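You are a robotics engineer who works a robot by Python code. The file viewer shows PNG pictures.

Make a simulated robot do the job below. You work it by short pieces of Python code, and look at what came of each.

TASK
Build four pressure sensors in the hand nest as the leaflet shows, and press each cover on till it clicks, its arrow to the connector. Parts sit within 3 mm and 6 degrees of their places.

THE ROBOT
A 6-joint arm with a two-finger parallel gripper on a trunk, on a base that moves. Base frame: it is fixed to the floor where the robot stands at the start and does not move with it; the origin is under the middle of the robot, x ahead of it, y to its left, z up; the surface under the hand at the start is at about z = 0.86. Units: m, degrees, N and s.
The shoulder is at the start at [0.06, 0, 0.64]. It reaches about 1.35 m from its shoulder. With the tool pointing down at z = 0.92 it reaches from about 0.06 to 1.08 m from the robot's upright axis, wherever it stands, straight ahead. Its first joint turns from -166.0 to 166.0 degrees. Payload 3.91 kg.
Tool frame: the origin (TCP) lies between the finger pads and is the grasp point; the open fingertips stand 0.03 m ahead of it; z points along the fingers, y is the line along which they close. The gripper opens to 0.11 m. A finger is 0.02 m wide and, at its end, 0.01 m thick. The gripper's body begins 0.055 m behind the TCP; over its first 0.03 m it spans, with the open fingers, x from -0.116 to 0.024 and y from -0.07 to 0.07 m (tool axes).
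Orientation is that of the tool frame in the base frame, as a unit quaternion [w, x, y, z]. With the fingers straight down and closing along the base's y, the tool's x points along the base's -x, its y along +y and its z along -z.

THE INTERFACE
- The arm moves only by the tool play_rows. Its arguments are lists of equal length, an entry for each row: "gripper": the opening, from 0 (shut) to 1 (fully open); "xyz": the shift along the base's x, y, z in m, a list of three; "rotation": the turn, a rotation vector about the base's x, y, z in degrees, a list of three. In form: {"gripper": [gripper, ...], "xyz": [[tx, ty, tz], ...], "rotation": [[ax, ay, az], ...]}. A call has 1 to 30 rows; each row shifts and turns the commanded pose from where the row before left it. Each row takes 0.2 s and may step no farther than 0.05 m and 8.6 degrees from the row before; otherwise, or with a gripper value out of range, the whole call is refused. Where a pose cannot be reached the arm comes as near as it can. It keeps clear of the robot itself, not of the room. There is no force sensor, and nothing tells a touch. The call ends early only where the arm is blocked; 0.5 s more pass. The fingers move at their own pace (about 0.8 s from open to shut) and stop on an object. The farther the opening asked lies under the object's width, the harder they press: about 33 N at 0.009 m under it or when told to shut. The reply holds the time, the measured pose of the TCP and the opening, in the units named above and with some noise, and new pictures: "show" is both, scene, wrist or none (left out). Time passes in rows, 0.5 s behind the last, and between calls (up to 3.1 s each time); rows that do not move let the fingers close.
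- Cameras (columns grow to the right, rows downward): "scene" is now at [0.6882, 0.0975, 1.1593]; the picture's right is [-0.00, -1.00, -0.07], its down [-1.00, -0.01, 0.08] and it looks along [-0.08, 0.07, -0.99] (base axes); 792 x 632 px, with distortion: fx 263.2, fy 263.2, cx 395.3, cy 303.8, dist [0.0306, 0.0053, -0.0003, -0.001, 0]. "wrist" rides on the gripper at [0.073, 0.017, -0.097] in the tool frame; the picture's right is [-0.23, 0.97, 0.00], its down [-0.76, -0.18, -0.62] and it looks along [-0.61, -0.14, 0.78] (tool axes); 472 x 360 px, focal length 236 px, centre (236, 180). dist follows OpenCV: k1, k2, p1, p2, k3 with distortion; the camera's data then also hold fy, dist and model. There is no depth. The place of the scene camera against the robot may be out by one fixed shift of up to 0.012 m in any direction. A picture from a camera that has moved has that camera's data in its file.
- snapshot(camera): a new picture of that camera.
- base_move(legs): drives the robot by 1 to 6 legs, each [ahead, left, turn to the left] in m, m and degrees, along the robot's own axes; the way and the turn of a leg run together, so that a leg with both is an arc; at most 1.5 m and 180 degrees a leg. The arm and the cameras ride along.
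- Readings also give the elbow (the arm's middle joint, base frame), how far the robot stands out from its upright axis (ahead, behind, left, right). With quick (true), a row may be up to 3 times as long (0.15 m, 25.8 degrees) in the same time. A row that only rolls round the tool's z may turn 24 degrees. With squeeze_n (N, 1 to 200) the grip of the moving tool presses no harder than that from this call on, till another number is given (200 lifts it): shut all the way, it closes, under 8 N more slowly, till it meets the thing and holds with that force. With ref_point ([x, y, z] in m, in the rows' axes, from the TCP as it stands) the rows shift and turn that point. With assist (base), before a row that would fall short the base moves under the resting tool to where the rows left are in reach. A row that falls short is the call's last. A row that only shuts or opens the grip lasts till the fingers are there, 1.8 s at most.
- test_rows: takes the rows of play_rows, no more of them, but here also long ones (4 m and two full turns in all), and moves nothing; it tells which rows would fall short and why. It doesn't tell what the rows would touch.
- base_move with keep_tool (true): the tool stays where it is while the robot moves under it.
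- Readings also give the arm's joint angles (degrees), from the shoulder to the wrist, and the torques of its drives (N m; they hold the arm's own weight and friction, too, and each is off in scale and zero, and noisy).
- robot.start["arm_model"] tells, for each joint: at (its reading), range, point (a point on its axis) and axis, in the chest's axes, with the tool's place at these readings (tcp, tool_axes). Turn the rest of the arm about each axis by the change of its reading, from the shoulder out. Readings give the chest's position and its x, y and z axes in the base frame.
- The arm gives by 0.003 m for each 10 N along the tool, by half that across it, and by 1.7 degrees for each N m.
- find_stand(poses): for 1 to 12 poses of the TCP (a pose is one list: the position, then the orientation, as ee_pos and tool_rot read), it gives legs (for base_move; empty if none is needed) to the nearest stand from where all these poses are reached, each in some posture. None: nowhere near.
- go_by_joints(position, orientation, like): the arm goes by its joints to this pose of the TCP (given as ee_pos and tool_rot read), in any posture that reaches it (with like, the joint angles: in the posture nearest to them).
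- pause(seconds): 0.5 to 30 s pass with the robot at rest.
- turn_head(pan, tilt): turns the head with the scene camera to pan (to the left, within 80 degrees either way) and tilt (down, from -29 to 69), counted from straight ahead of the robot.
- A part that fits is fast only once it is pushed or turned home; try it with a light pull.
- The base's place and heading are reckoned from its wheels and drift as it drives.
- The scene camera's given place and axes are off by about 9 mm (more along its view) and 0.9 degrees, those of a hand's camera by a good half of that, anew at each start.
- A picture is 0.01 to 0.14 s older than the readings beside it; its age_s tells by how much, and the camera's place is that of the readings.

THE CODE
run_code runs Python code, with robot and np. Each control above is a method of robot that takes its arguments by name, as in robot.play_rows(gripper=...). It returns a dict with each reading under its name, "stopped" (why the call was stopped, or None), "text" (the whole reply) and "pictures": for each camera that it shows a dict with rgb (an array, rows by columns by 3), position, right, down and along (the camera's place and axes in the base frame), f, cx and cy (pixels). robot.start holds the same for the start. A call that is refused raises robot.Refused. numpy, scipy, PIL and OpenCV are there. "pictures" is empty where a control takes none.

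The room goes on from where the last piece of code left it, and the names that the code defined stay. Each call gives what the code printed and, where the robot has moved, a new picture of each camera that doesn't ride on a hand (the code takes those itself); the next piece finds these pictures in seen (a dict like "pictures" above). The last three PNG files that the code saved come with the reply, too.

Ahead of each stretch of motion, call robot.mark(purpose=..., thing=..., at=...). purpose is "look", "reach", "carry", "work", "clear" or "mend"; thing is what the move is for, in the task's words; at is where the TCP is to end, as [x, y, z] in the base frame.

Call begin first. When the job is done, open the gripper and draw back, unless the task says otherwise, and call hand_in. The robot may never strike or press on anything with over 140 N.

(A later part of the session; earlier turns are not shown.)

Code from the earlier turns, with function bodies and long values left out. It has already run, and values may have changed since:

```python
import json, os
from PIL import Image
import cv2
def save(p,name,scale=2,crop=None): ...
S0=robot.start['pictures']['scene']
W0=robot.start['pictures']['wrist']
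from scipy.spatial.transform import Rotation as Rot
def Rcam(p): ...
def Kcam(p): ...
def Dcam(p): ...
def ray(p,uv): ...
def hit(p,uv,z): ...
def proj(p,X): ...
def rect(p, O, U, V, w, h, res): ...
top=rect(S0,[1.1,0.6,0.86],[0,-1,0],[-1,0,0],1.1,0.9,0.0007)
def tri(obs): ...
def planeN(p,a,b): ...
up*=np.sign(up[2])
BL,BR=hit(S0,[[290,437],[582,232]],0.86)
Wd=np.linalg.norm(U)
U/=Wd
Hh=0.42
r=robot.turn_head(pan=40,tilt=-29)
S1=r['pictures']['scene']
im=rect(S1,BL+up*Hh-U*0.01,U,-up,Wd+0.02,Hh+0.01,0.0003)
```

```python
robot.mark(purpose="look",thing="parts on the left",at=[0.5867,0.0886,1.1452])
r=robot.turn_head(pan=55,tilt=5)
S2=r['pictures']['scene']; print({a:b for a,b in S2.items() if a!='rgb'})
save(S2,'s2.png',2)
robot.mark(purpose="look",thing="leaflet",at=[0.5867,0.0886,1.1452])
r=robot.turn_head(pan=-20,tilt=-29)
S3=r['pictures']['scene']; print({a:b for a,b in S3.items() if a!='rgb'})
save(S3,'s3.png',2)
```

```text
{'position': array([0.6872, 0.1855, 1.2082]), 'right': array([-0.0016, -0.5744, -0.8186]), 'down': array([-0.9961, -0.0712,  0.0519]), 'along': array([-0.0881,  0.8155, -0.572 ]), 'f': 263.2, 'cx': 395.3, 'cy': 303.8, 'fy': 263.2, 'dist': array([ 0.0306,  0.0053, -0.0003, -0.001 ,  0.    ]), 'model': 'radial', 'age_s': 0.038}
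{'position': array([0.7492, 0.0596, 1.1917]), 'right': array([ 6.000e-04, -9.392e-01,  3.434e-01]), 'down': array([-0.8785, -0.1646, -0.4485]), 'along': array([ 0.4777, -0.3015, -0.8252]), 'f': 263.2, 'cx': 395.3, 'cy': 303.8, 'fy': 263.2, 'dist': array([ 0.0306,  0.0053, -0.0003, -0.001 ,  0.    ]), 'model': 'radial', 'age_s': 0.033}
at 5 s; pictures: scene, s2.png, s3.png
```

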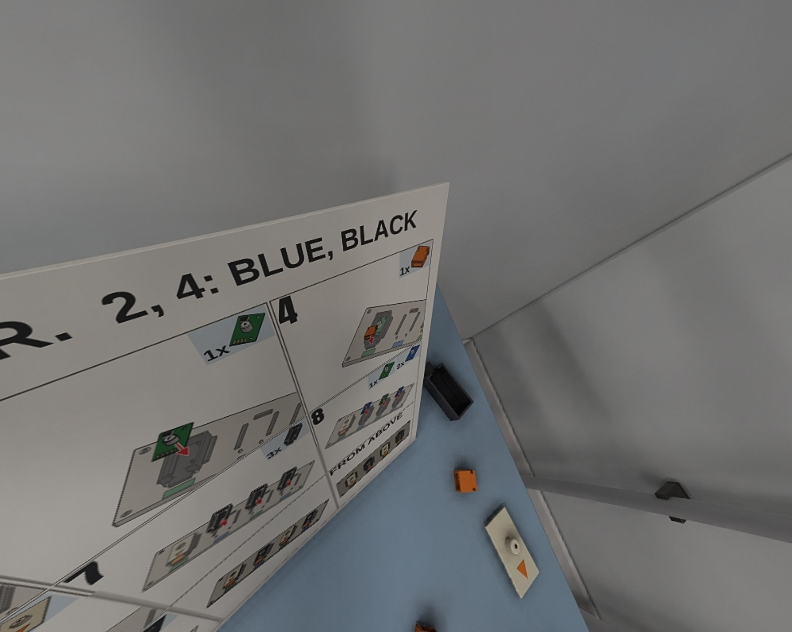

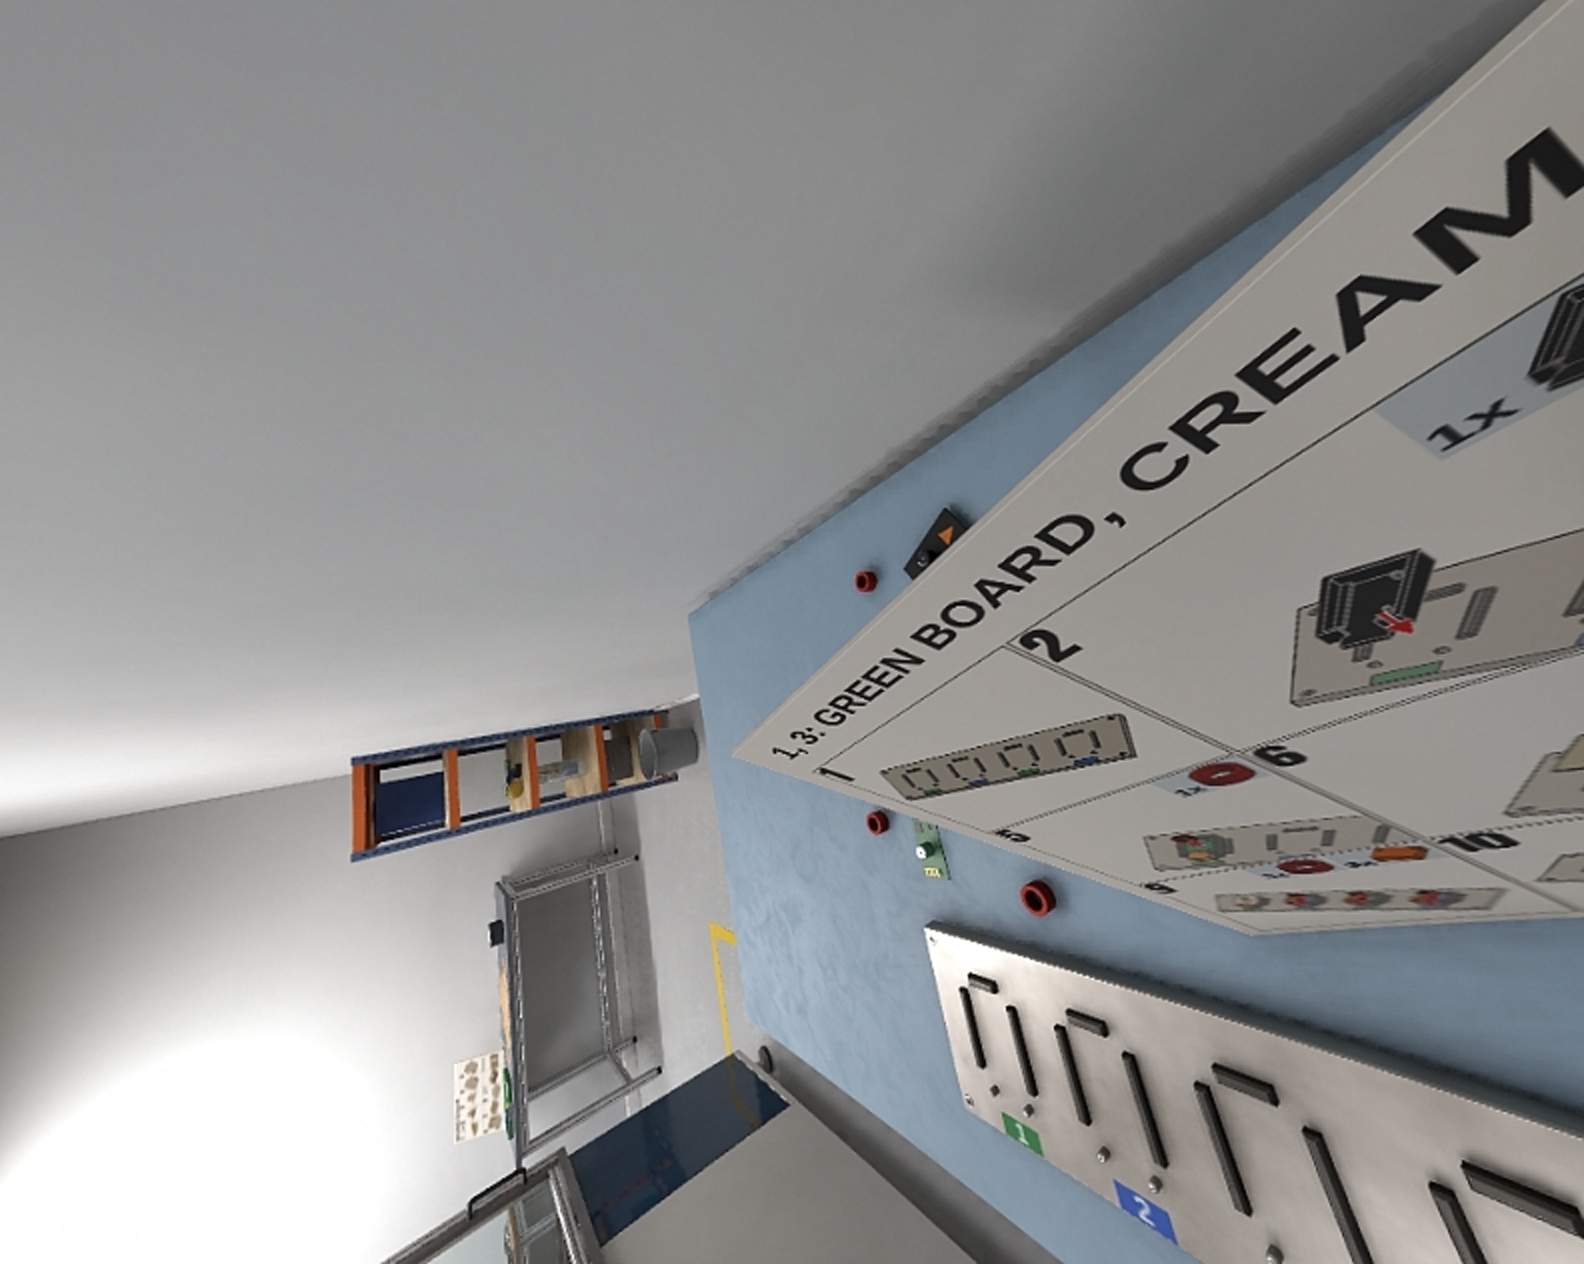

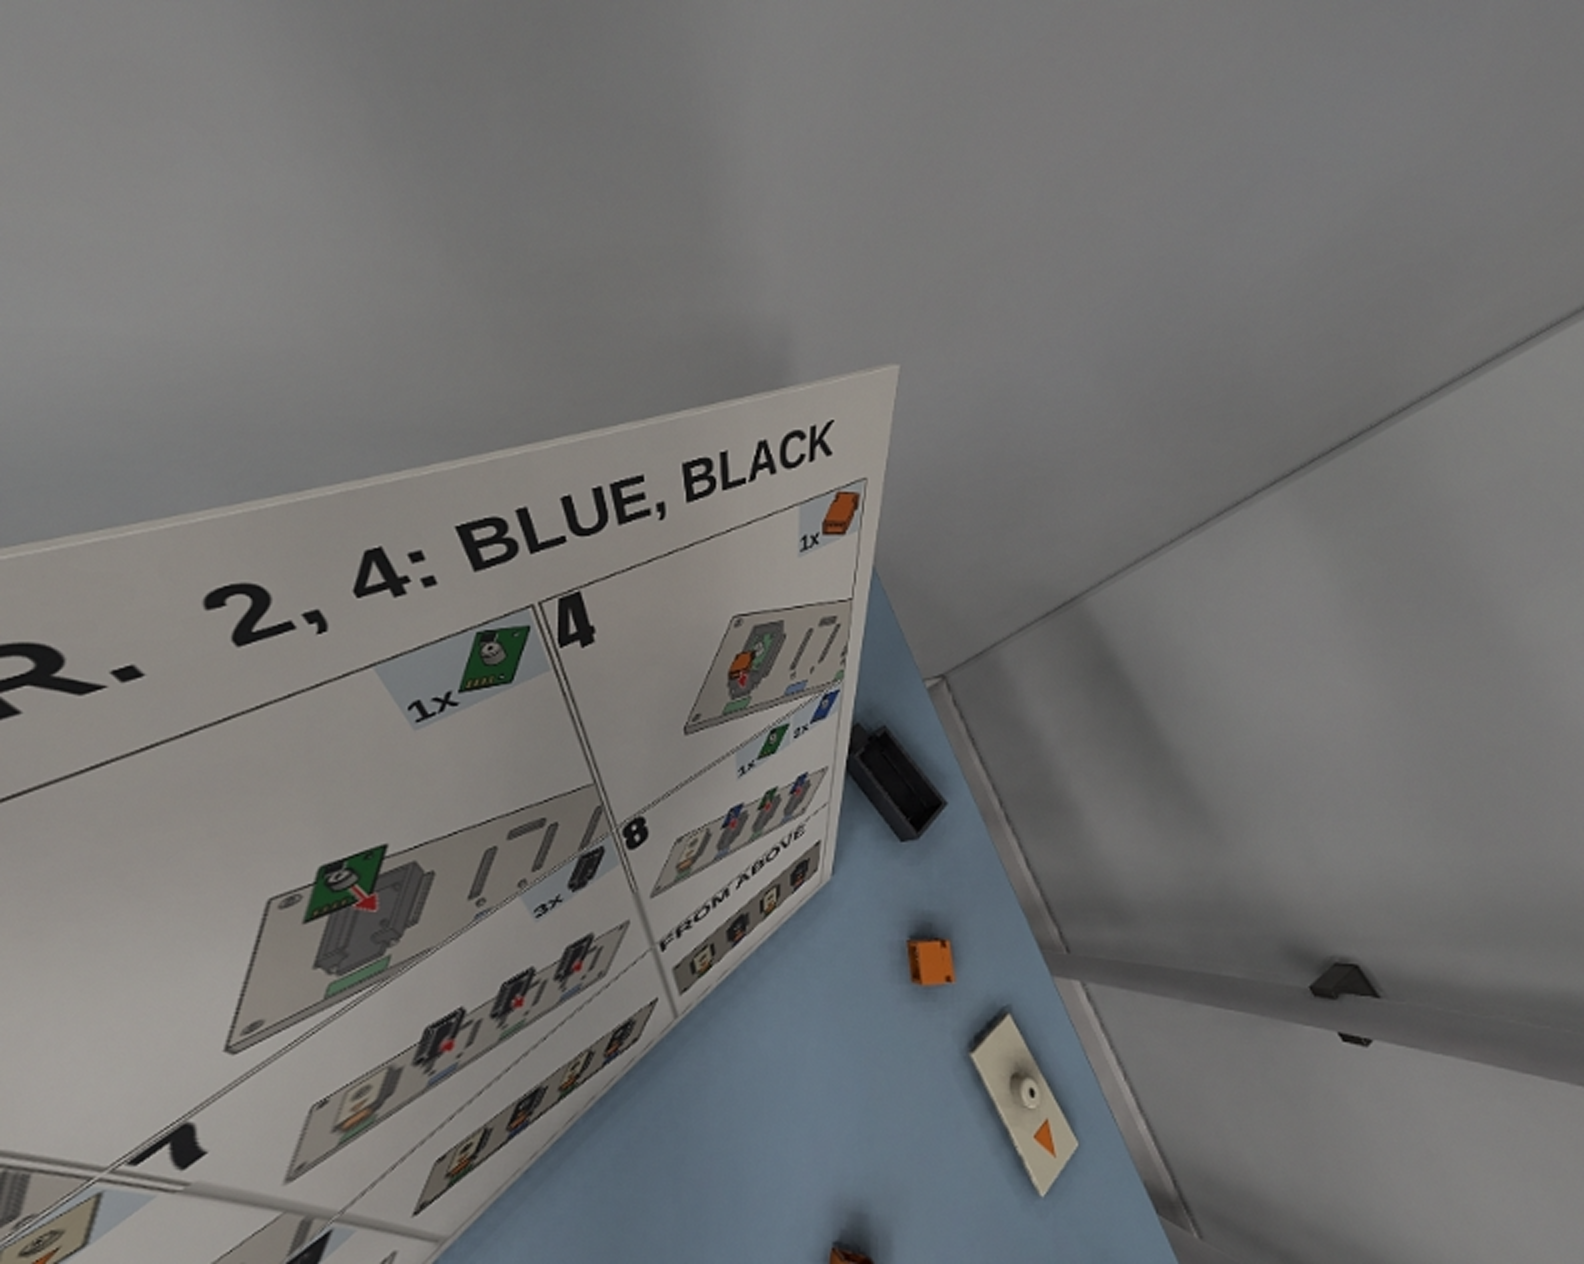

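```python
bl,e=tri([(S0,(290,437)),(S2,(626,467))]); print('BL',bl,e)
br,e=tri([(S0,(582,232)),(S3,(415.5,437.5))]); print('BR',br,e)
print('3corner',tri([(S0,(184,145)),(S1,(551,478))]))
print('7corner',tri([(S0,(344,275)),(S1,(699,586)),(S3,(118/2,1168/2))]))
print('6corner',tri([(S0,(215,372.5)),(S2,(1236/2,751/2))]))
print('4corner',tri([(S3,(537/2,603/2))]+[(S3,(537/2,603/2))]) if 0 else '')
print('8corner',tri([(S0,(974/2,316/2)),(S3,(616/2,823/2))]))
print('nest TL screw',tri([(S0,(262/2,1070/2)),(S2,(931/2,938/2))]))
print('nest BL screw',tri([(S0,(320/2,1242/2)),(S2,(969/2,1101/2))]))
print('label1',tri([(S0,(388/2,1221/2)),(S2,(1022/2,1134/2))]))
print('green port',tri([(S0,(235/2,964/2)),(S2,(921/2,852/2))]))
print('cream port',tri([(S0,(1414/2,656/2)),(S3,(1031/2,1094/2))]))
print('cream arrow tip',tri([(S0,(1422/2,708/2)),(S3,(1054/2,1158/2))]))
print('table corners',hit(S2,[(689/2,613/2),(748/2,1022/2)],0.86))
print('behind',hit(S1,[(380,480),(341,495),(347,552)],0.865))
save(S3,'a.png',8,(330,230,450,380))
save(S0,'b.png',6,(410,350,792,580))
```

```text
BL [0.4492708  0.28602696 0.77652157] [np.float64(0.0016900555444472364), np.float64(0.0016900555444471965)]
BR [ 0.76149266 -0.13506399  0.76068519] [np.float64(0.0035350049982666508), np.float64(0.003535004998266666)]
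3corner (array([0.73921901, 0.18392828, 1.05852306]), [np.float64(0.0005249088122080206), np.float64(0.0005249088122079144)])
7corner (array([0.69303351, 0.15372416, 0.94732814]), [np.float64(0.0018556259078485195), np.float64(0.003136994600066192), np.float64(0.00163817833698697)])
6corner (array([0.61949468, 0.24764085, 0.96977807]), [np.float64(0.0007218786256289811), np.float64(0.00072187862562877)])
4corner 
8corner (array([0.77367568, 0.04747752, 0.96537024]), [np.float64(4.0469686218709665e-05), np.float64(4.046968621881843e-05)])
nest TL screw (array([0.29366416, 0.53384012, 0.78320844]), [np.float64(0.002405307897132189), np.float64(0.0024053078971321648)])
nest BL screw (array([0.17366888, 0.47776775, 0.79419175]), [np.float64(0.0028389105234160003), np.float64(0.002838910523415967)])
label1 (array([0.19477414, 0.423467  , 0.79697664]), [np.float64(0.0022313248038037027), np.float64(0.002231324803803742)])
green port (array([0.38654334, 0.54021188, 0.79330374]), [np.float64(0.0019768326153004087), np.float64(0.001976832615300508)])
cream port (array([ 0.6348051 , -0.25762594,  0.80101438]), [np.float64(0.0031473206093004845), np.float64(0.003147320609300535)])
cream arrow tip (array([ 0.59961031, -0.27804807,  0.78708333]), [np.float64(0.003335543638881421), np.float64(0.003335543638881323)])
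table corners [[0.60471967 0.96434256 0.86      ]
 [0.048928   0.78568117 0.86      ]]
behind [[0.70970033 0.46337736 0.865     ]
 [0.68623563 0.54674379 0.865     ]
 [0.62465361 0.52317907 0.865     ]]
at 5 s; pictures: a.png
```

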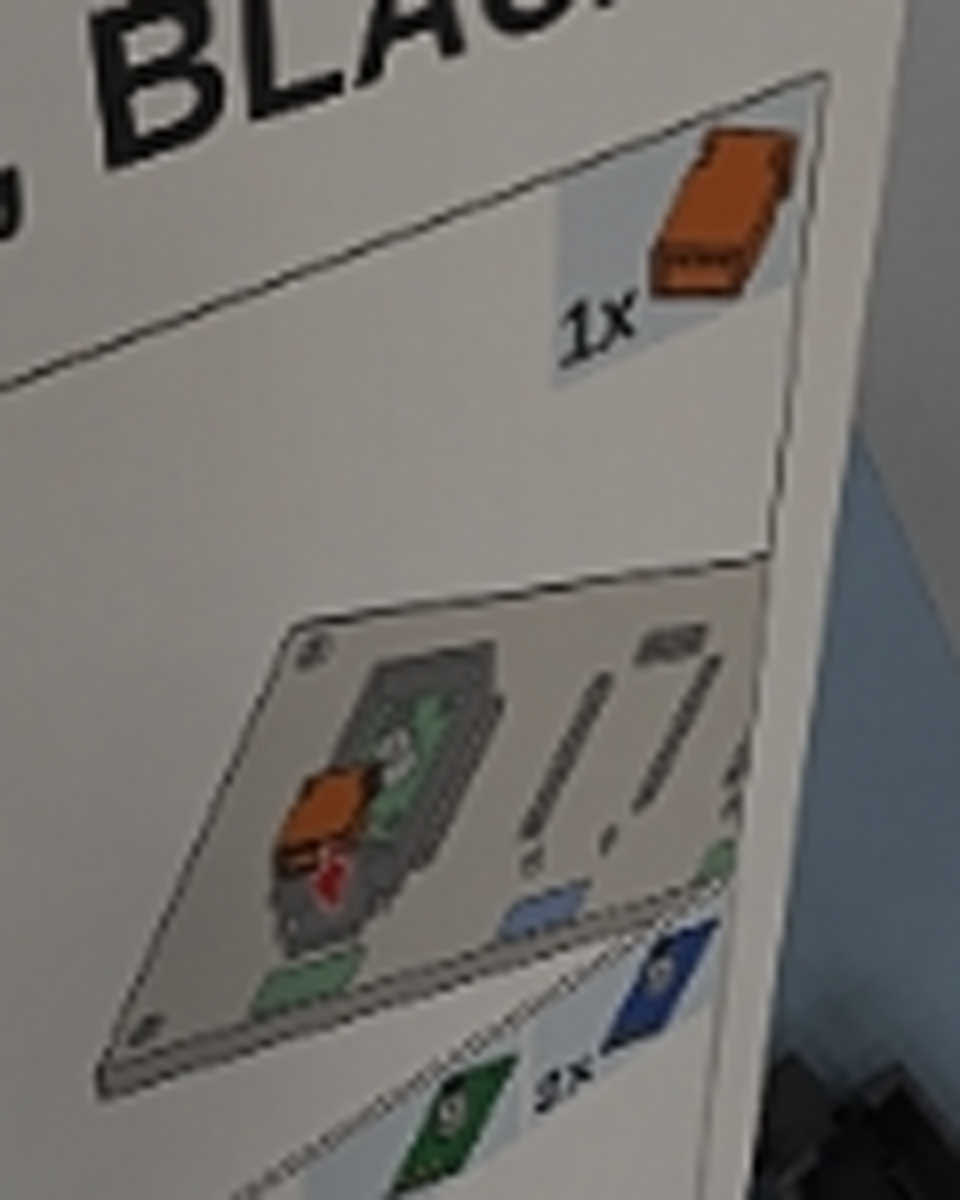

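```python
LOG=[]   # all pictures with readings
def q2R(q): return Rot.from_quat([q[1],q[2],q[3],q[0]])
def Rdown(yaw): return Rot.from_euler('z',yaw,degrees=True)*Rot.from_matrix(np.diag([-1.,1,-1]))
ST={'p':np.array([0.5868,0.0887,1.1452]),'R':q2R([-0.002,0,1,0]),'g':1.0,'head':(-20,-29)}
def logpic(cam,p,r,tag=''):
    d=dict(p); d['cam']=cam; d['ee']=np.array(r['ee_pos'],float); d['q']=np.array(r['tool_rot'],float); d['w']=r['width']; d['head']=tuple(r['head pan, tilt']); d['tag']=tag
    d['j']=np.array(r['joint angles']); d['cmd_p']=ST['p'].copy(); d['cmd_R']=ST['R']; d['id']=len(LOG)
    LOG.append(d); return d
for nm,p,h in [('S0',S0,(3.9,4.4)),('S1',S1,(40.1,-28.6)),('S2',S2,(55,5)),('S3',S3,(-20,-28.6))]:
    r0=dict(robot.start); r0['head pan, tilt']=h; globals()[nm]=logpic('scene',p,r0,nm)
W0=logpic('wrist',W0,robot.start,'W0')
def snap(cam,tag=''):
    r=robot.snapshot(camera=cam)
    return logpic(cam,r['pictures'][cam],r,tag), r
def brief(r):
    R=q2R(r['tool_rot']); e=(R*ST['R'].inv()).as_rotvec(degrees=True)
    print('t',r['time_s'],'ee',r['ee_pos'],'err mm',np.round((np.array(r['ee_pos'])-ST['p'])*1000,1),'rot err',np.round(e,2),'w',r['width'],'stopped',r['stopped'])
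    print('  j',r['joint angles'],'tq',r['joint torques'])
def rows_to(wps,vmax=0.04,wmax=7.5,ease=True):
    # wps: list of (pos,R,grip); one flowing polyline with rounded corners
    P=[ST['p']]+[np.array(w[0],float) for w in wps]; Rs=[ST['R']]+[w[1] for w in wps]; G=[ST['g']]+[w[2] for w in wps]
    vs=[w[3] if len(w)>3 else vmax for w in wps]
    L=[max(np.linalg.norm(P[i+1]-P[i])/vs[i],np.degrees((Rs[i+1]*Rs[i].inv()).magnitude())/wmax,1e-6) for i in range(len(wps))]
    C=np.r_[0,np.cumsum(L)]; T=C[-1]
    n=max(1,int(np.ceil(T+(1.0 if (ease and T>1) else 0)-1e-9)))
    w=np.ones(n)
    if ease and n>=3: w[0]=0.5; w[-1]=0.5
    s=np.cumsum(w)/w.sum()*T
    out=[]
    for t in s:
        i=min(np.searchsorted(C,t,side='left')-1,len(L)-1); i=max(i,0); a=min(1,(t-C[i])/L[i])
        out.append((P[i]+(P[i+1]-P[i])*a, Rot.from_rotvec((Rs[i+1]*Rs[i].inv()).as_rotvec()*a)*Rs[i], G[i]+(G[i+1]-G[i])*a))
    return out
def torows(path):
    p,R=ST['p'],ST['R']; g=[];x=[];ro=[]
    for P,Q,G in path:
        g.append(float(np.clip(G,0,1))); x.append([float(v) for v in P-p]); ro.append([float(v) for v in (Q*R.inv()).as_rotvec(degrees=True)]); p,R=P,Q
    return dict(gripper=g,xyz=x,rotation=ro)
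def play(path,quiet=False,**kw):
    for k in range(0,len(path),30):
        part=path[k:k+30]
        r=robot.play_rows(**torows(part),**kw)
        ST['p'],ST['R'],ST['g']=part[-1][0].copy(),part[-1][1],part[-1][2]
        if r['stopped']:
            print('STOPPED',r['text']); break
    if not quiet: brief(r)
    return r
def move(wps,vmax=0.04,wmax=7.5,quiet=False,**kw): return play(rows_to(wps,vmax,wmax),quiet,**kw)
def head(pan,tilt,tag=''):
    r=robot.turn_head(pan=pan,tilt=tilt); ST['head']=(pan,tilt)
    return logpic('scene',r['pictures']['scene'],r,tag)
robot.mark(purpose="look",thing="housing",at=[0.5867,0.0886,1.1452])
S4=head(0,25,'S4')
print({a:b for a,b in S4.items() if a!='rgb'})
save(S4,'s4.png',2)
```

```text
{'position': array([0.6463, 0.0899, 1.1607]), 'right': array([ 0.    , -1.    ,  0.0013]), 'down': array([-9.051e-01,  6.000e-04,  4.252e-01]), 'along': array([-0.4252, -0.0012, -0.9051]), 'f': 263.2, 'cx': 395.3, 'cy': 303.8, 'fy': 263.2, 'dist': array([ 0.0306,  0.0053, -0.0003, -0.001 ,  0.    ]), 'model': 'radial', 'age_s': 0.047, 'cam': 'scene', 'ee': array([0.5869, 0.0889, 1.1451]), 'q': array([-0.002,  0.   ,  1.   ,  0.   ]), 'w': 0.11, 'head': (0.0, 25.1), 'tag': 'S4', 'j': array([-9.7, -4.9,  0. , 87.3,  0. , 97.5,  9.7]), 'cmd_p': array([0.5868, 0.0887, 1.1452]), 'cmd_R': Rotation.from_matrix(array([[-0.999992  ,  0.        , -0.00399998],
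                            [ 0.        ,  1.        ,  0.        ],
                            [ 0.00399998,  0.        , -0.999992  ]])), 'id': 5}
at 6 s; pictures: scene, s4.png
```

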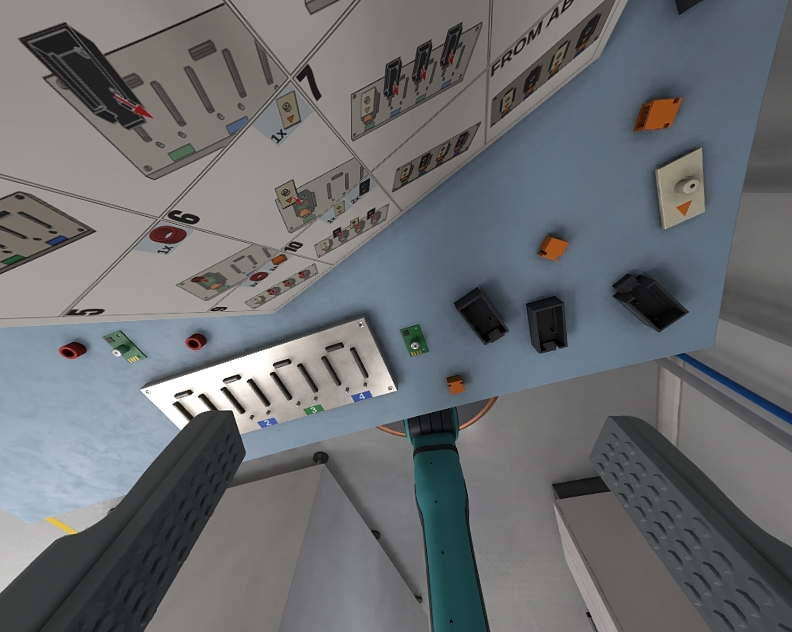

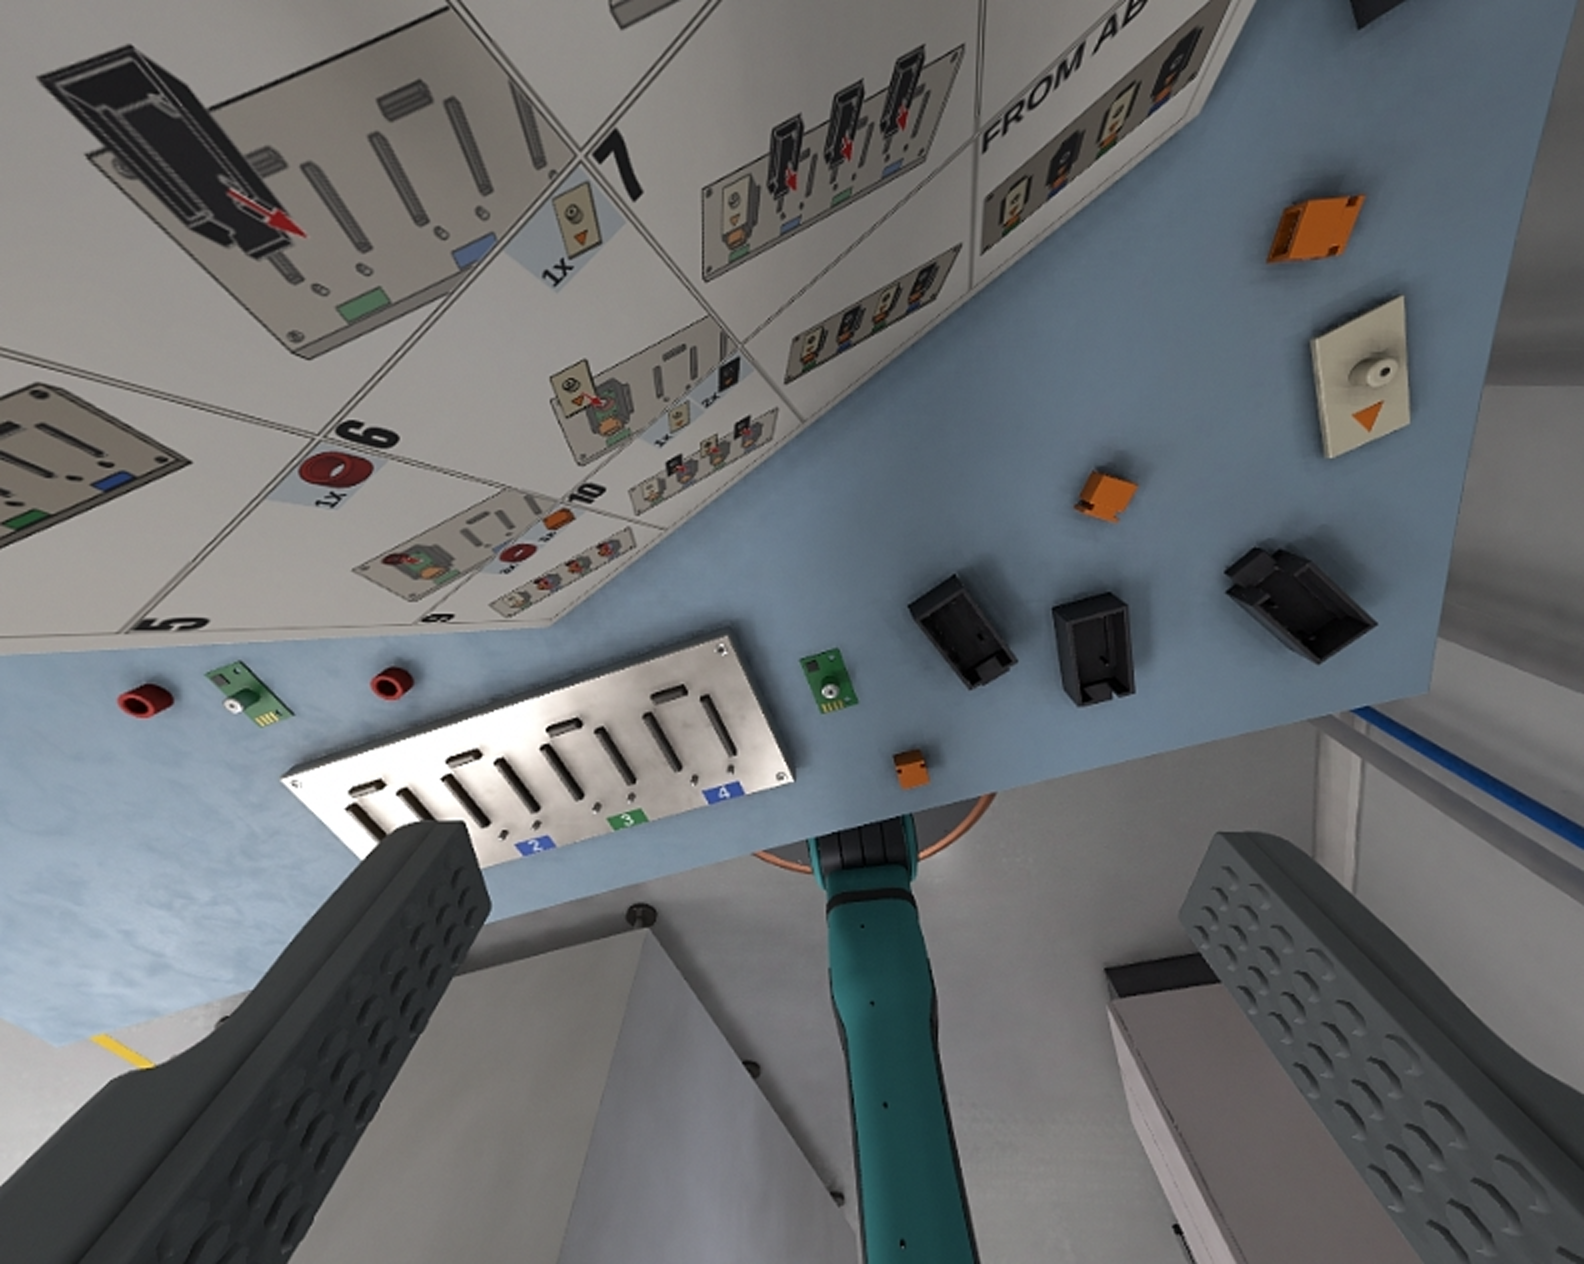

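```python
robot.mark(purpose="reach",thing="housing",at=[0.45,-0.03,1.04])
r=move([([0.45,-0.03,1.04],Rdown(30),0.8)])
print(r['text'])
S5,_=snap('scene','S5'); W5,_=snap('wrist','W5')
for p in (S5,W5): print({a:b for a,b in p.items() if a in('position','right','down','along','ee','q')})
save(S5,'s.png',2); save(W5,'w.png',3)
```

```text
t 9.2 ee [0.4504, -0.0289, 1.0411] err mm [0.4 1.1 1.1] rot err [ 0.28 -0.16  0.02] w 0.0882 stopped None
  j [4.4, -20.0, 0.0, 111.2, 0.4, 88.6, -34.4] tq [-0.57, -2.89, -0.71, -16.88, 0.24, 0.02, -0.07]
time_s: 9.2
ee_pos: [0.4504, -0.0289, 1.0411]
tool_rot: [0.002, -0.259, 0.966, 0.002]
width: 0.0882
joint angles: [4.4, -20.0, 0.0, 111.2, 0.4, 88.6, -34.4]
joint torques: [-0.57, -2.89, -0.71, -16.88, 0.24, 0.02, -0.07]
elbow: [-0.0991, 0.0142, 1.2102]
joints allow a turn about the tool's z of: [200.0, -130.0]
robot x, y, heading: [-0.0009, -0.0026, 0.1]
stands out: [0.564, 0.305, 0.305, 0.305]
chest position: [0.0598, -0.0003, 0.6398]
chest axes: [[1.0, 0.0, -0.0012], [0.0, 1.0, 0.0], [0.0012, 0.0, 1.0]]
head pan, tilt: [0.0, 25.1]
Traceback (most recent call last):
  File "code9", line 5, in <module>
    S5,_=snap('scene','S5'); W5,_=snap('wrist','W5')
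         ~~~~^^^^^^^^^^^^^^
  File "code8", line 15, in snap
    return logpic(cam,r['pictures'][cam],r,tag), r
           ~~~~~~^^^^^^^^^^^^^^^^^^^^^^^^^^^^^^
  File "code8", line 7, in logpic
    d=dict(p); d['cam']=cam; d['ee']=np.array(r['ee_pos'],float); d['q']=np.array(r['tool_rot'],float); d['w']=r['width']; d['head']=tuple(r['head pan, tilt']); d['tag']=tag
                                              ~^^^^^^^^^^
KeyError: 'ee_pos'
at 9 s; pictures: scene
```

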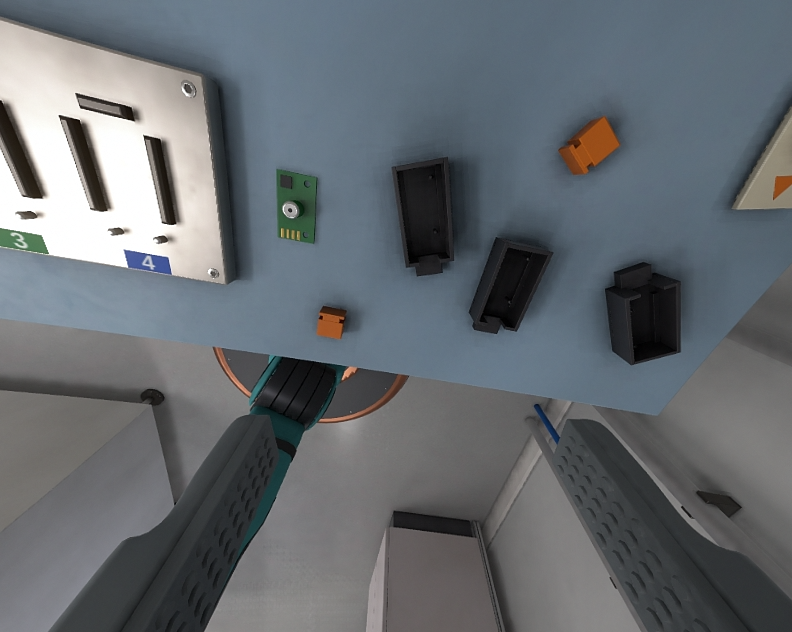

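```python
LAST={'r':r}
def snap(cam,tag=''):
    q=robot.snapshot(camera=cam)
    return logpic(cam,q['pictures'][cam],LAST['r'],tag)
_play=play
def play(path,quiet=False,**kw):
    r=_play(path,quiet,**kw); LAST['r']=r; return r
def head(pan,tilt,tag=''):
    r=robot.turn_head(pan=pan,tilt=tilt); ST['head']=(pan,tilt); LAST['r']=r
    return logpic('scene',r['pictures']['scene'],r,tag)
q=robot.snapshot(camera='scene'); print(q.keys(), q['text'])
S5=snap('scene','S5'); W5=snap('wrist','W5')
for p in (S5,W5): print({a:b for a,b in p.items() if a in('position','right','down','along','ee','q')})
save(S5,'s.png',2); save(W5,'w.png',3)
print(open('pics/'+sorted(f for f in os.listdir('pics') if f.endswith('json'))[-1]).read())
```

```text
dict_keys(['stopped', 'text', 'taken', 'pictures']) taken
{'position': array([5.0060e-01, 6.0000e-04, 1.0571e+00]), 'right': array([ 0.4999, -0.8661, -0.0031]), 'down': array([-0.786 , -0.4552,  0.4183]), 'along': array([-0.3637, -0.2067, -0.9083]), 'ee': array([ 0.4504, -0.0289,  1.0411]), 'q': array([ 0.002, -0.259,  0.966,  0.002])}
{'position': array([ 0.3781, -0.0514,  1.1385]), 'right': array([-0.2905,  0.9568,  0.0044]), 'down': array([0.7468, 0.2239, 0.6263]), 'along': array([ 0.5983,  0.1853, -0.7795]), 'ee': array([ 0.4504, -0.0289,  1.0411]), 'q': array([ 0.002, -0.259,  0.966,  0.002])}
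{"position": [0.3781, -0.0514, 1.1385], "right": [-0.2905, 0.9568, 0.0044], "down": [0.7468, 0.2239, 0.6263], "along": [0.5983, 0.1853, -0.7795], "f": 235.6, "cx": 236.0, "cy": 180.0, "age_s": 0.046}
at 9 s; pictures: s.png, w.png
```

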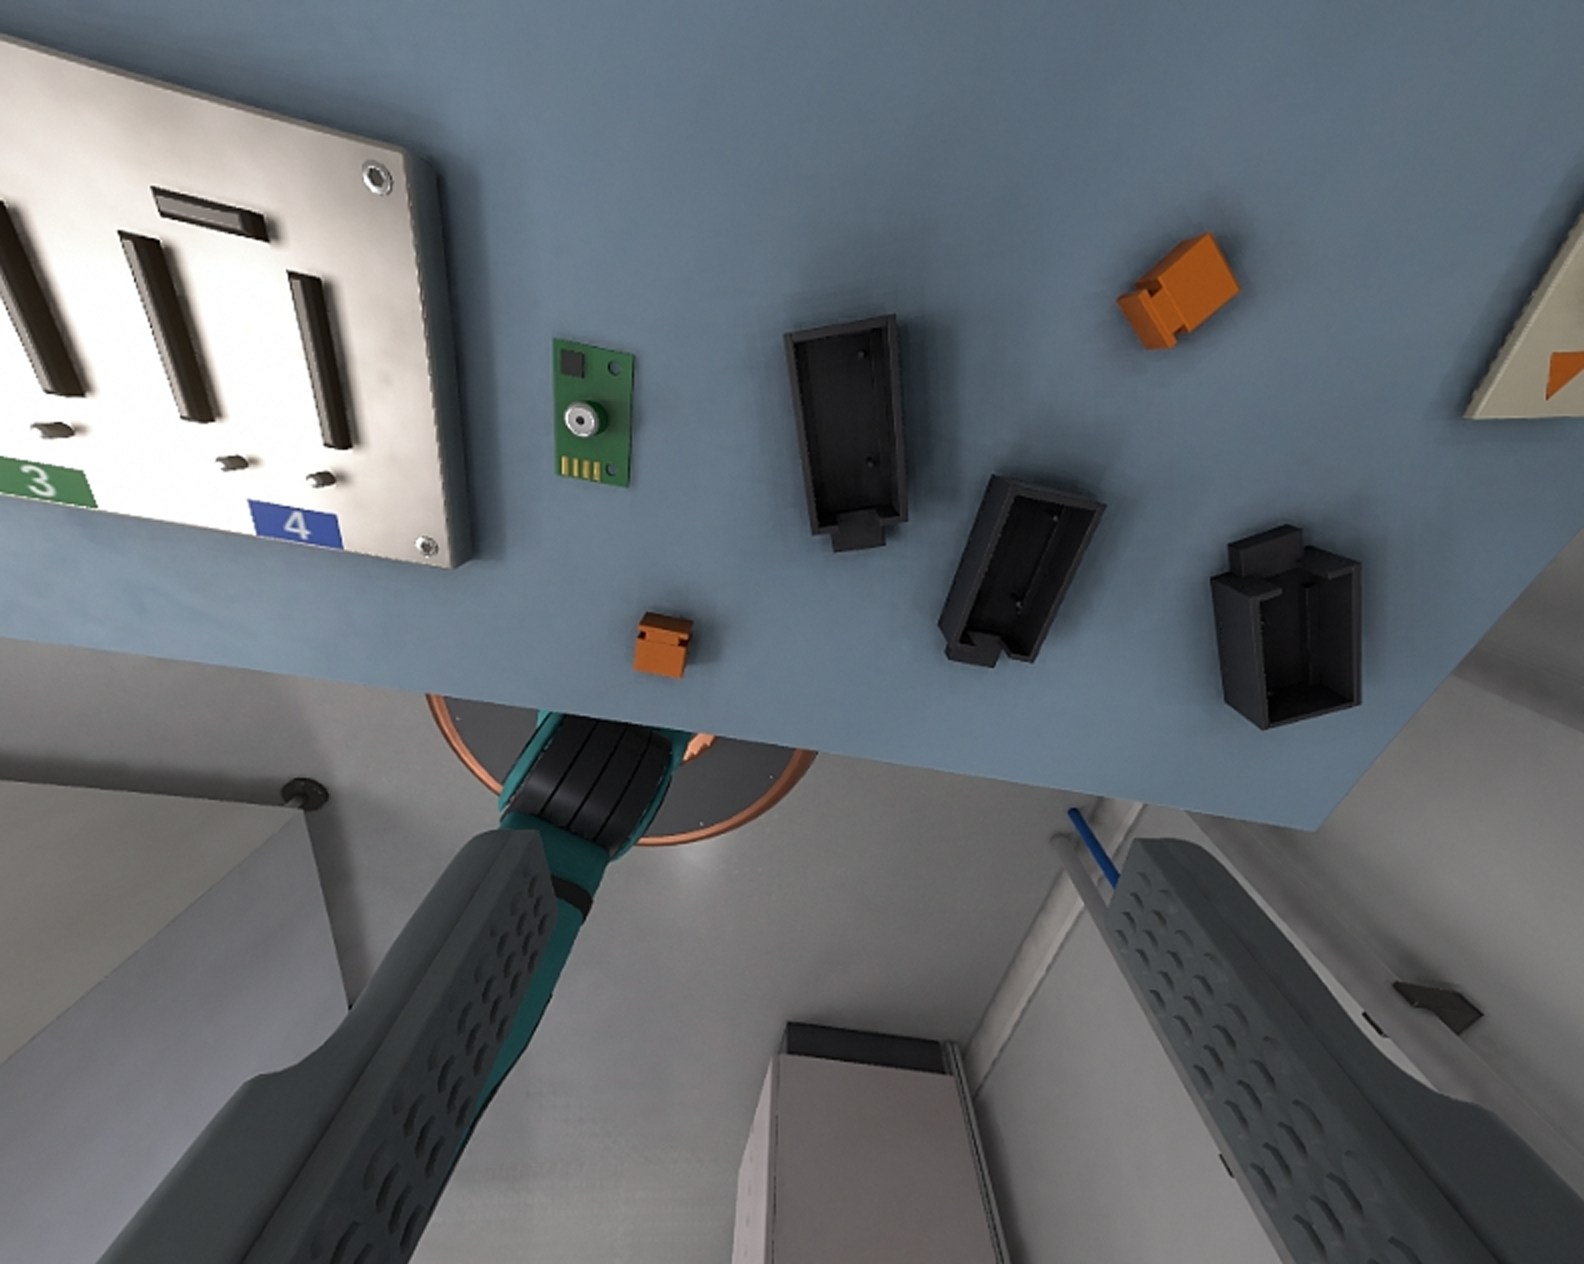

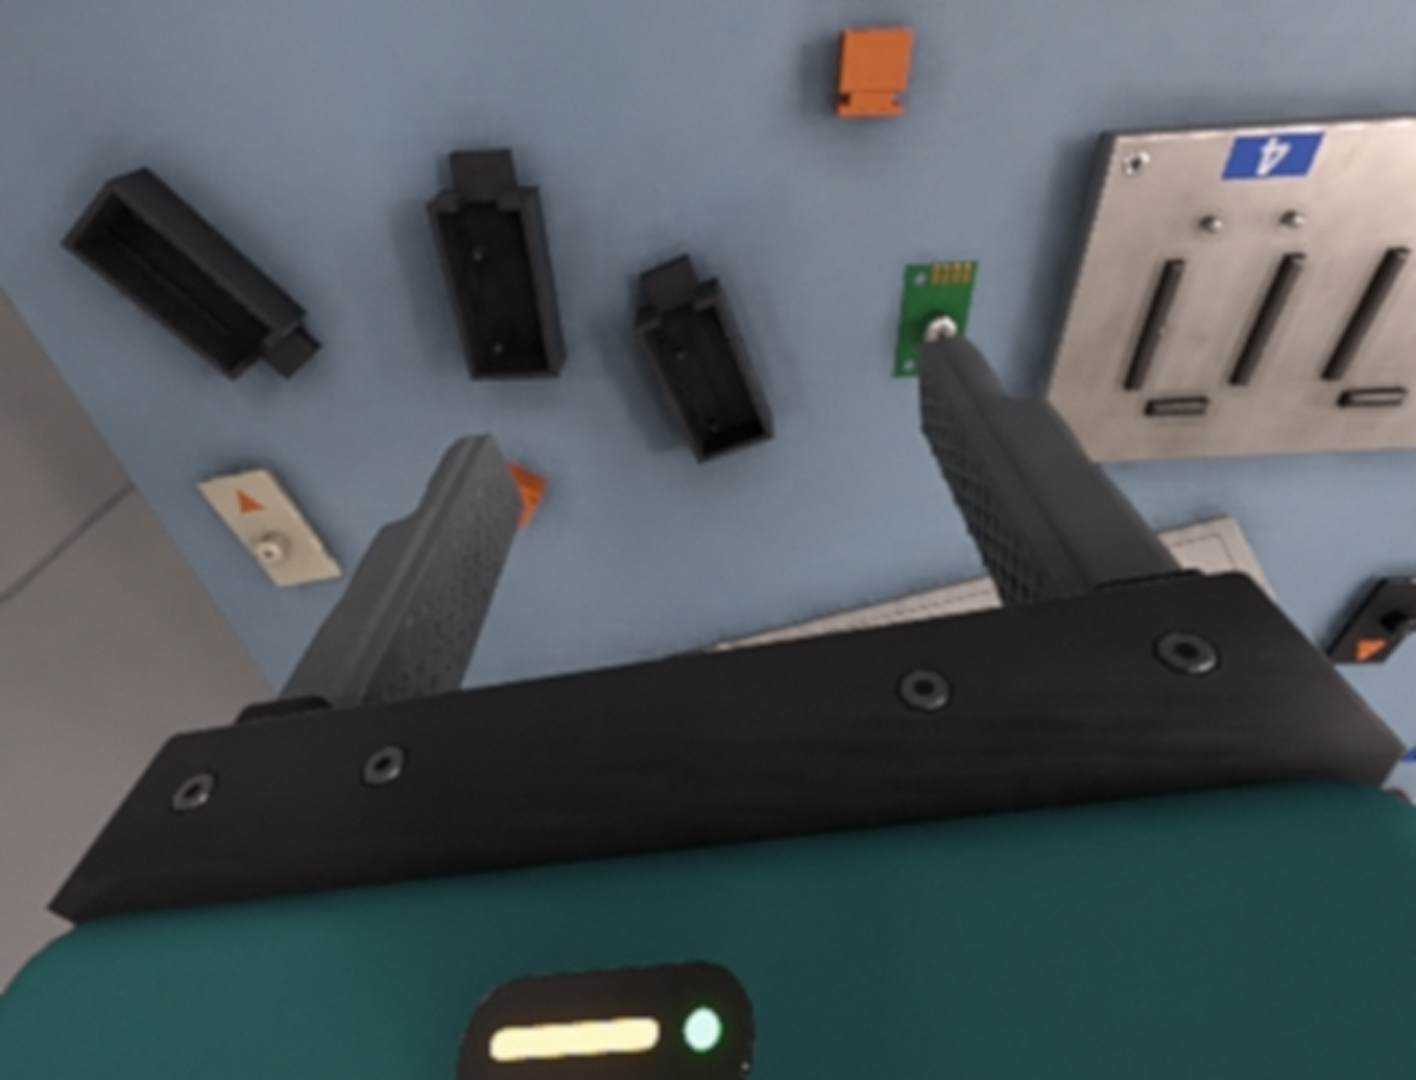

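```python
from PIL import ImageDraw
def crop(p,uv,half=12,scale=8,gain=1.0,gamma=1.0):
    im=p['rgb'].astype(np.float32)
    n=int(2*half*scale)
    a=(np.arange(n)+0.5)/scale-half
    X,Y=np.meshgrid(a+uv[0]-0.5,a+uv[1]-0.5)
    c=cv2.remap(im,X.astype(np.float32),Y.astype(np.float32),cv2.INTER_CUBIC)
    c=np.clip(c*gain/255,0,1)**gamma*255
    return c.astype(np.uint8)
def montage(items,name='m.png',half=12,scale=8,cols=7,gain=1.0,gamma=1.0):
    n=int(2*half*scale); rows=(len(items)+cols-1)//cols
    M=Image.new('RGB',(cols*(n+4),rows*(n+4)),(255,255,255))
    for k,(p,uv,lab) in enumerate(items):
        c=Image.fromarray(crop(p,uv,half,scale,gain,gamma)); d=ImageDraw.Draw(c); m=n/2
        for s in (-1,1):
            d.line([(m+s*6,m),(m+s*20,m)],fill=(255,0,255)); d.line([(m,m+s*6),(m,m+s*20)],fill=(255,0,255))
        d.text((2,2),f"{k} {p['tag']} {lab}",fill=(255,255,0))
        M.paste(c,((k%cols)*(n+4),(k//cols)*(n+4)))
    M.save(name)
OBS={}
def ob(p,s,**kw):
    for k,v in kw.items(): OBS[(p['id'],k)]=np.array(v,float)/s
ob(S0,2,sTR=(757,910),sBR=(820,1089),sTL=(262,1070),sBL=(320,1242),g1=(878,970),g2=(235,964),cp=(1414,656),ca=(1422,708),c7=(688,550),c6=(430,745),c8=(974,316),c3=(368,290),l4a=(724,1101),l4b=(767,1091))
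ob(S4,2,sTR=(720,649),sBR=(781,776),sTL=(296,784),g1=(829,691),g2=(232,707),cp=(1385,372),ca=(1367,433),c7=(582,155),c6=(320,437),l4a=(704,790),l4b=(738,782))
ob(S5,2,sTR=(377,178),sBR=(426,546),g1=(580,420),l4a=(248,500),l4b=(337,514),ca=(1547,399))
ob(W5,3,sBR=(1135,162),g1=(940,328),cp=(268,551),ca=(241,486),l4a=(1309,176),l4b=(1222,180))
ob(W0,3,cp=(270,414),ca=(240,366),c7=(903,527),c6=(1140,345))
ob(S2,2,sTL=(931,938),sBL=(969,1101),g2=(921,852),c6=(1236,751))
ob(S3,2,cp=(1031,1094),ca=(1054,1158),c7=(118,1168),c8=(616,823))
ob(S1,1,c3=(551,478),c7=(699,586))
keys=list(OBS.keys())
montage([(LOG[i],OBS[(i,k)],k) for i,k in keys],cols=8,half=12,scale=8)
```

```text
at 9 s; pictures: m.png
```

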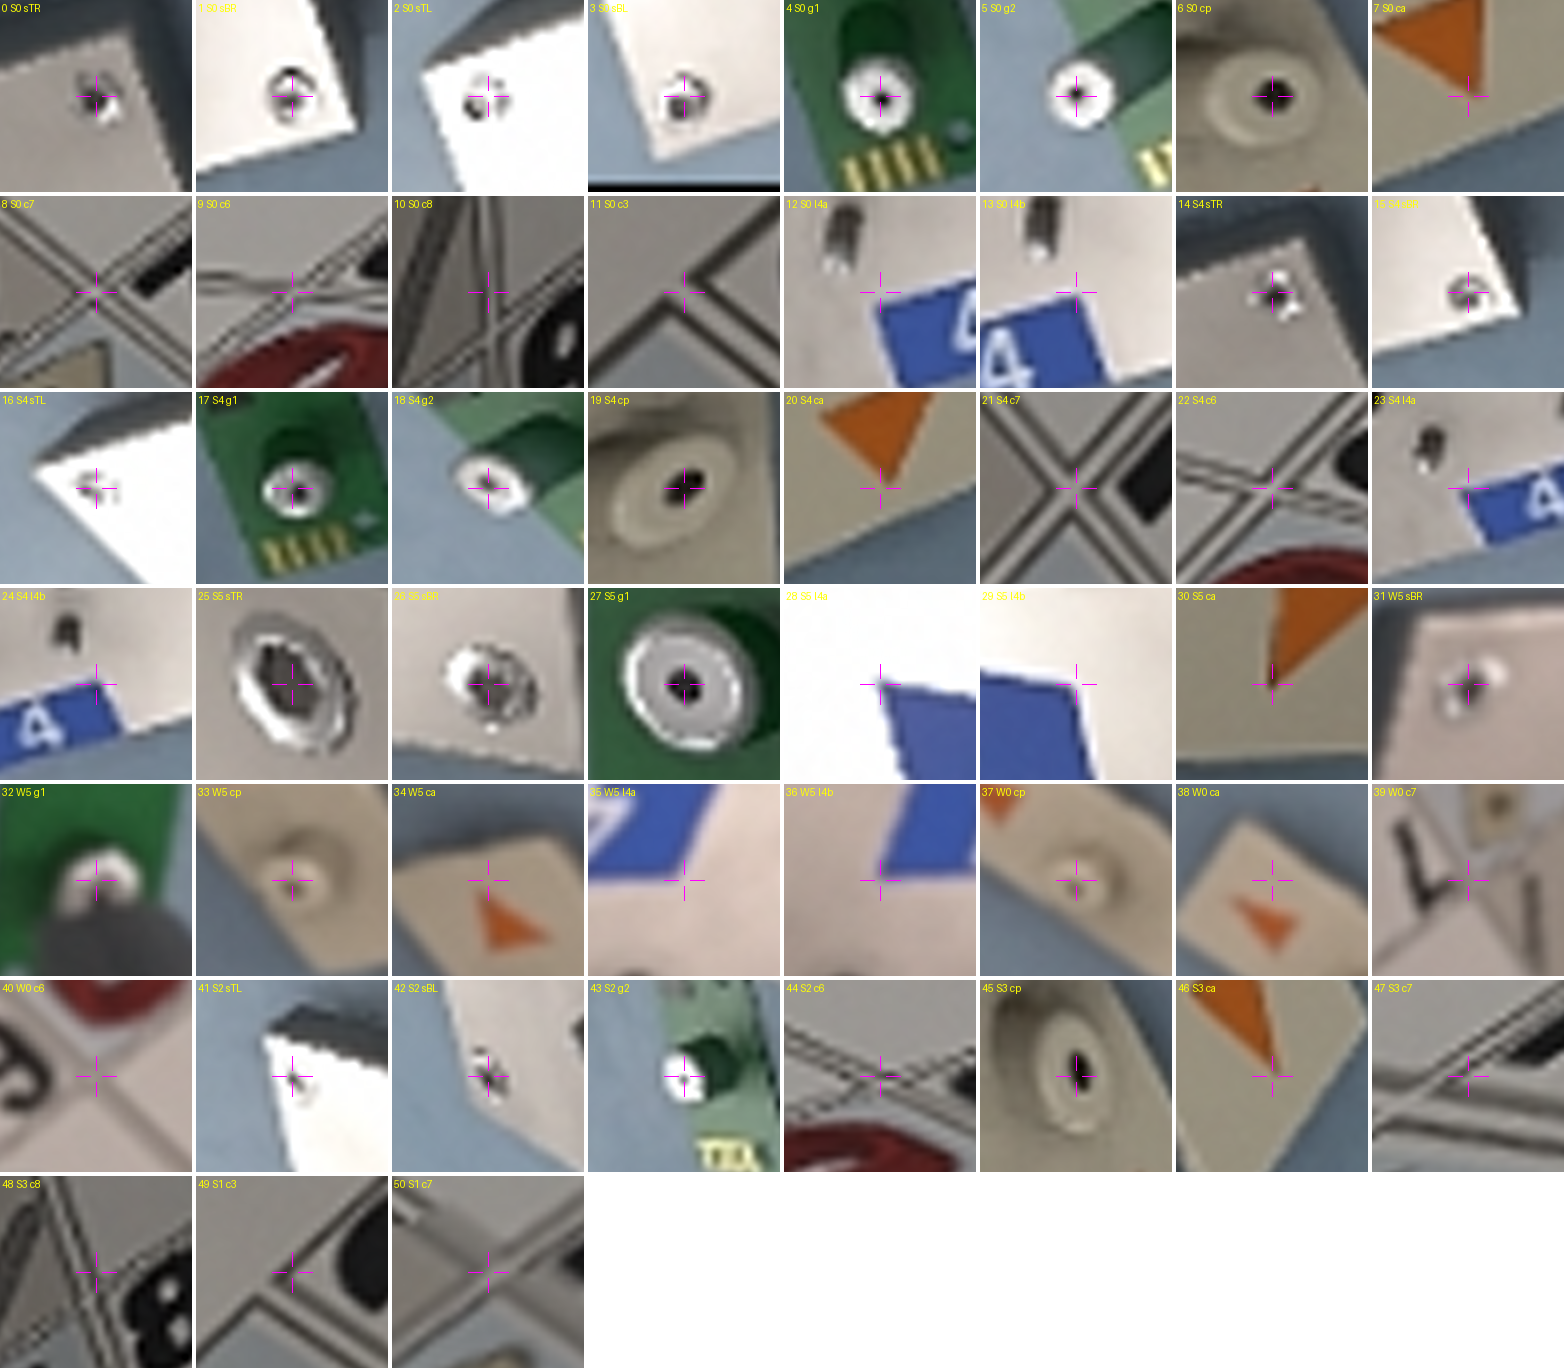

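```python
adj={10:(1.1,5.4),12:(-0.9,1.6),13:(.5,.3),20:(1,0),23:(-1.6,1.1),24:(.5,-.5),35:(-.7,-.5),36:(0,-.2),38:(-5.7,1.9),34:(-1,1.5),37:(.1,1),33:(.5,.9),39:(-.4,.6),40:(-.5,-.1),48:(-.5,4.5),49:(-2.9,1.8),45:(.6,-.8),46:(.5,-.5),17:(.6,.5)}
for k,v in adj.items(): OBS[keys[k]]+=np.array(v)
for k in (47,50,32): del OBS[keys[k]]
montage([(S4,(230,440),'L'),(S4,(605,440),'R'),(S5,(262,440),'L'),(S5,(570,440),'R'),(W0,(148,165),'L'),(W0,(332,130),'R'),(W5,(160,165),'L'),(W5,(312,130),'R')],half=32,scale=6,cols=4,gain=1.6)
```

```text
at 9 s; pictures: m.png
```

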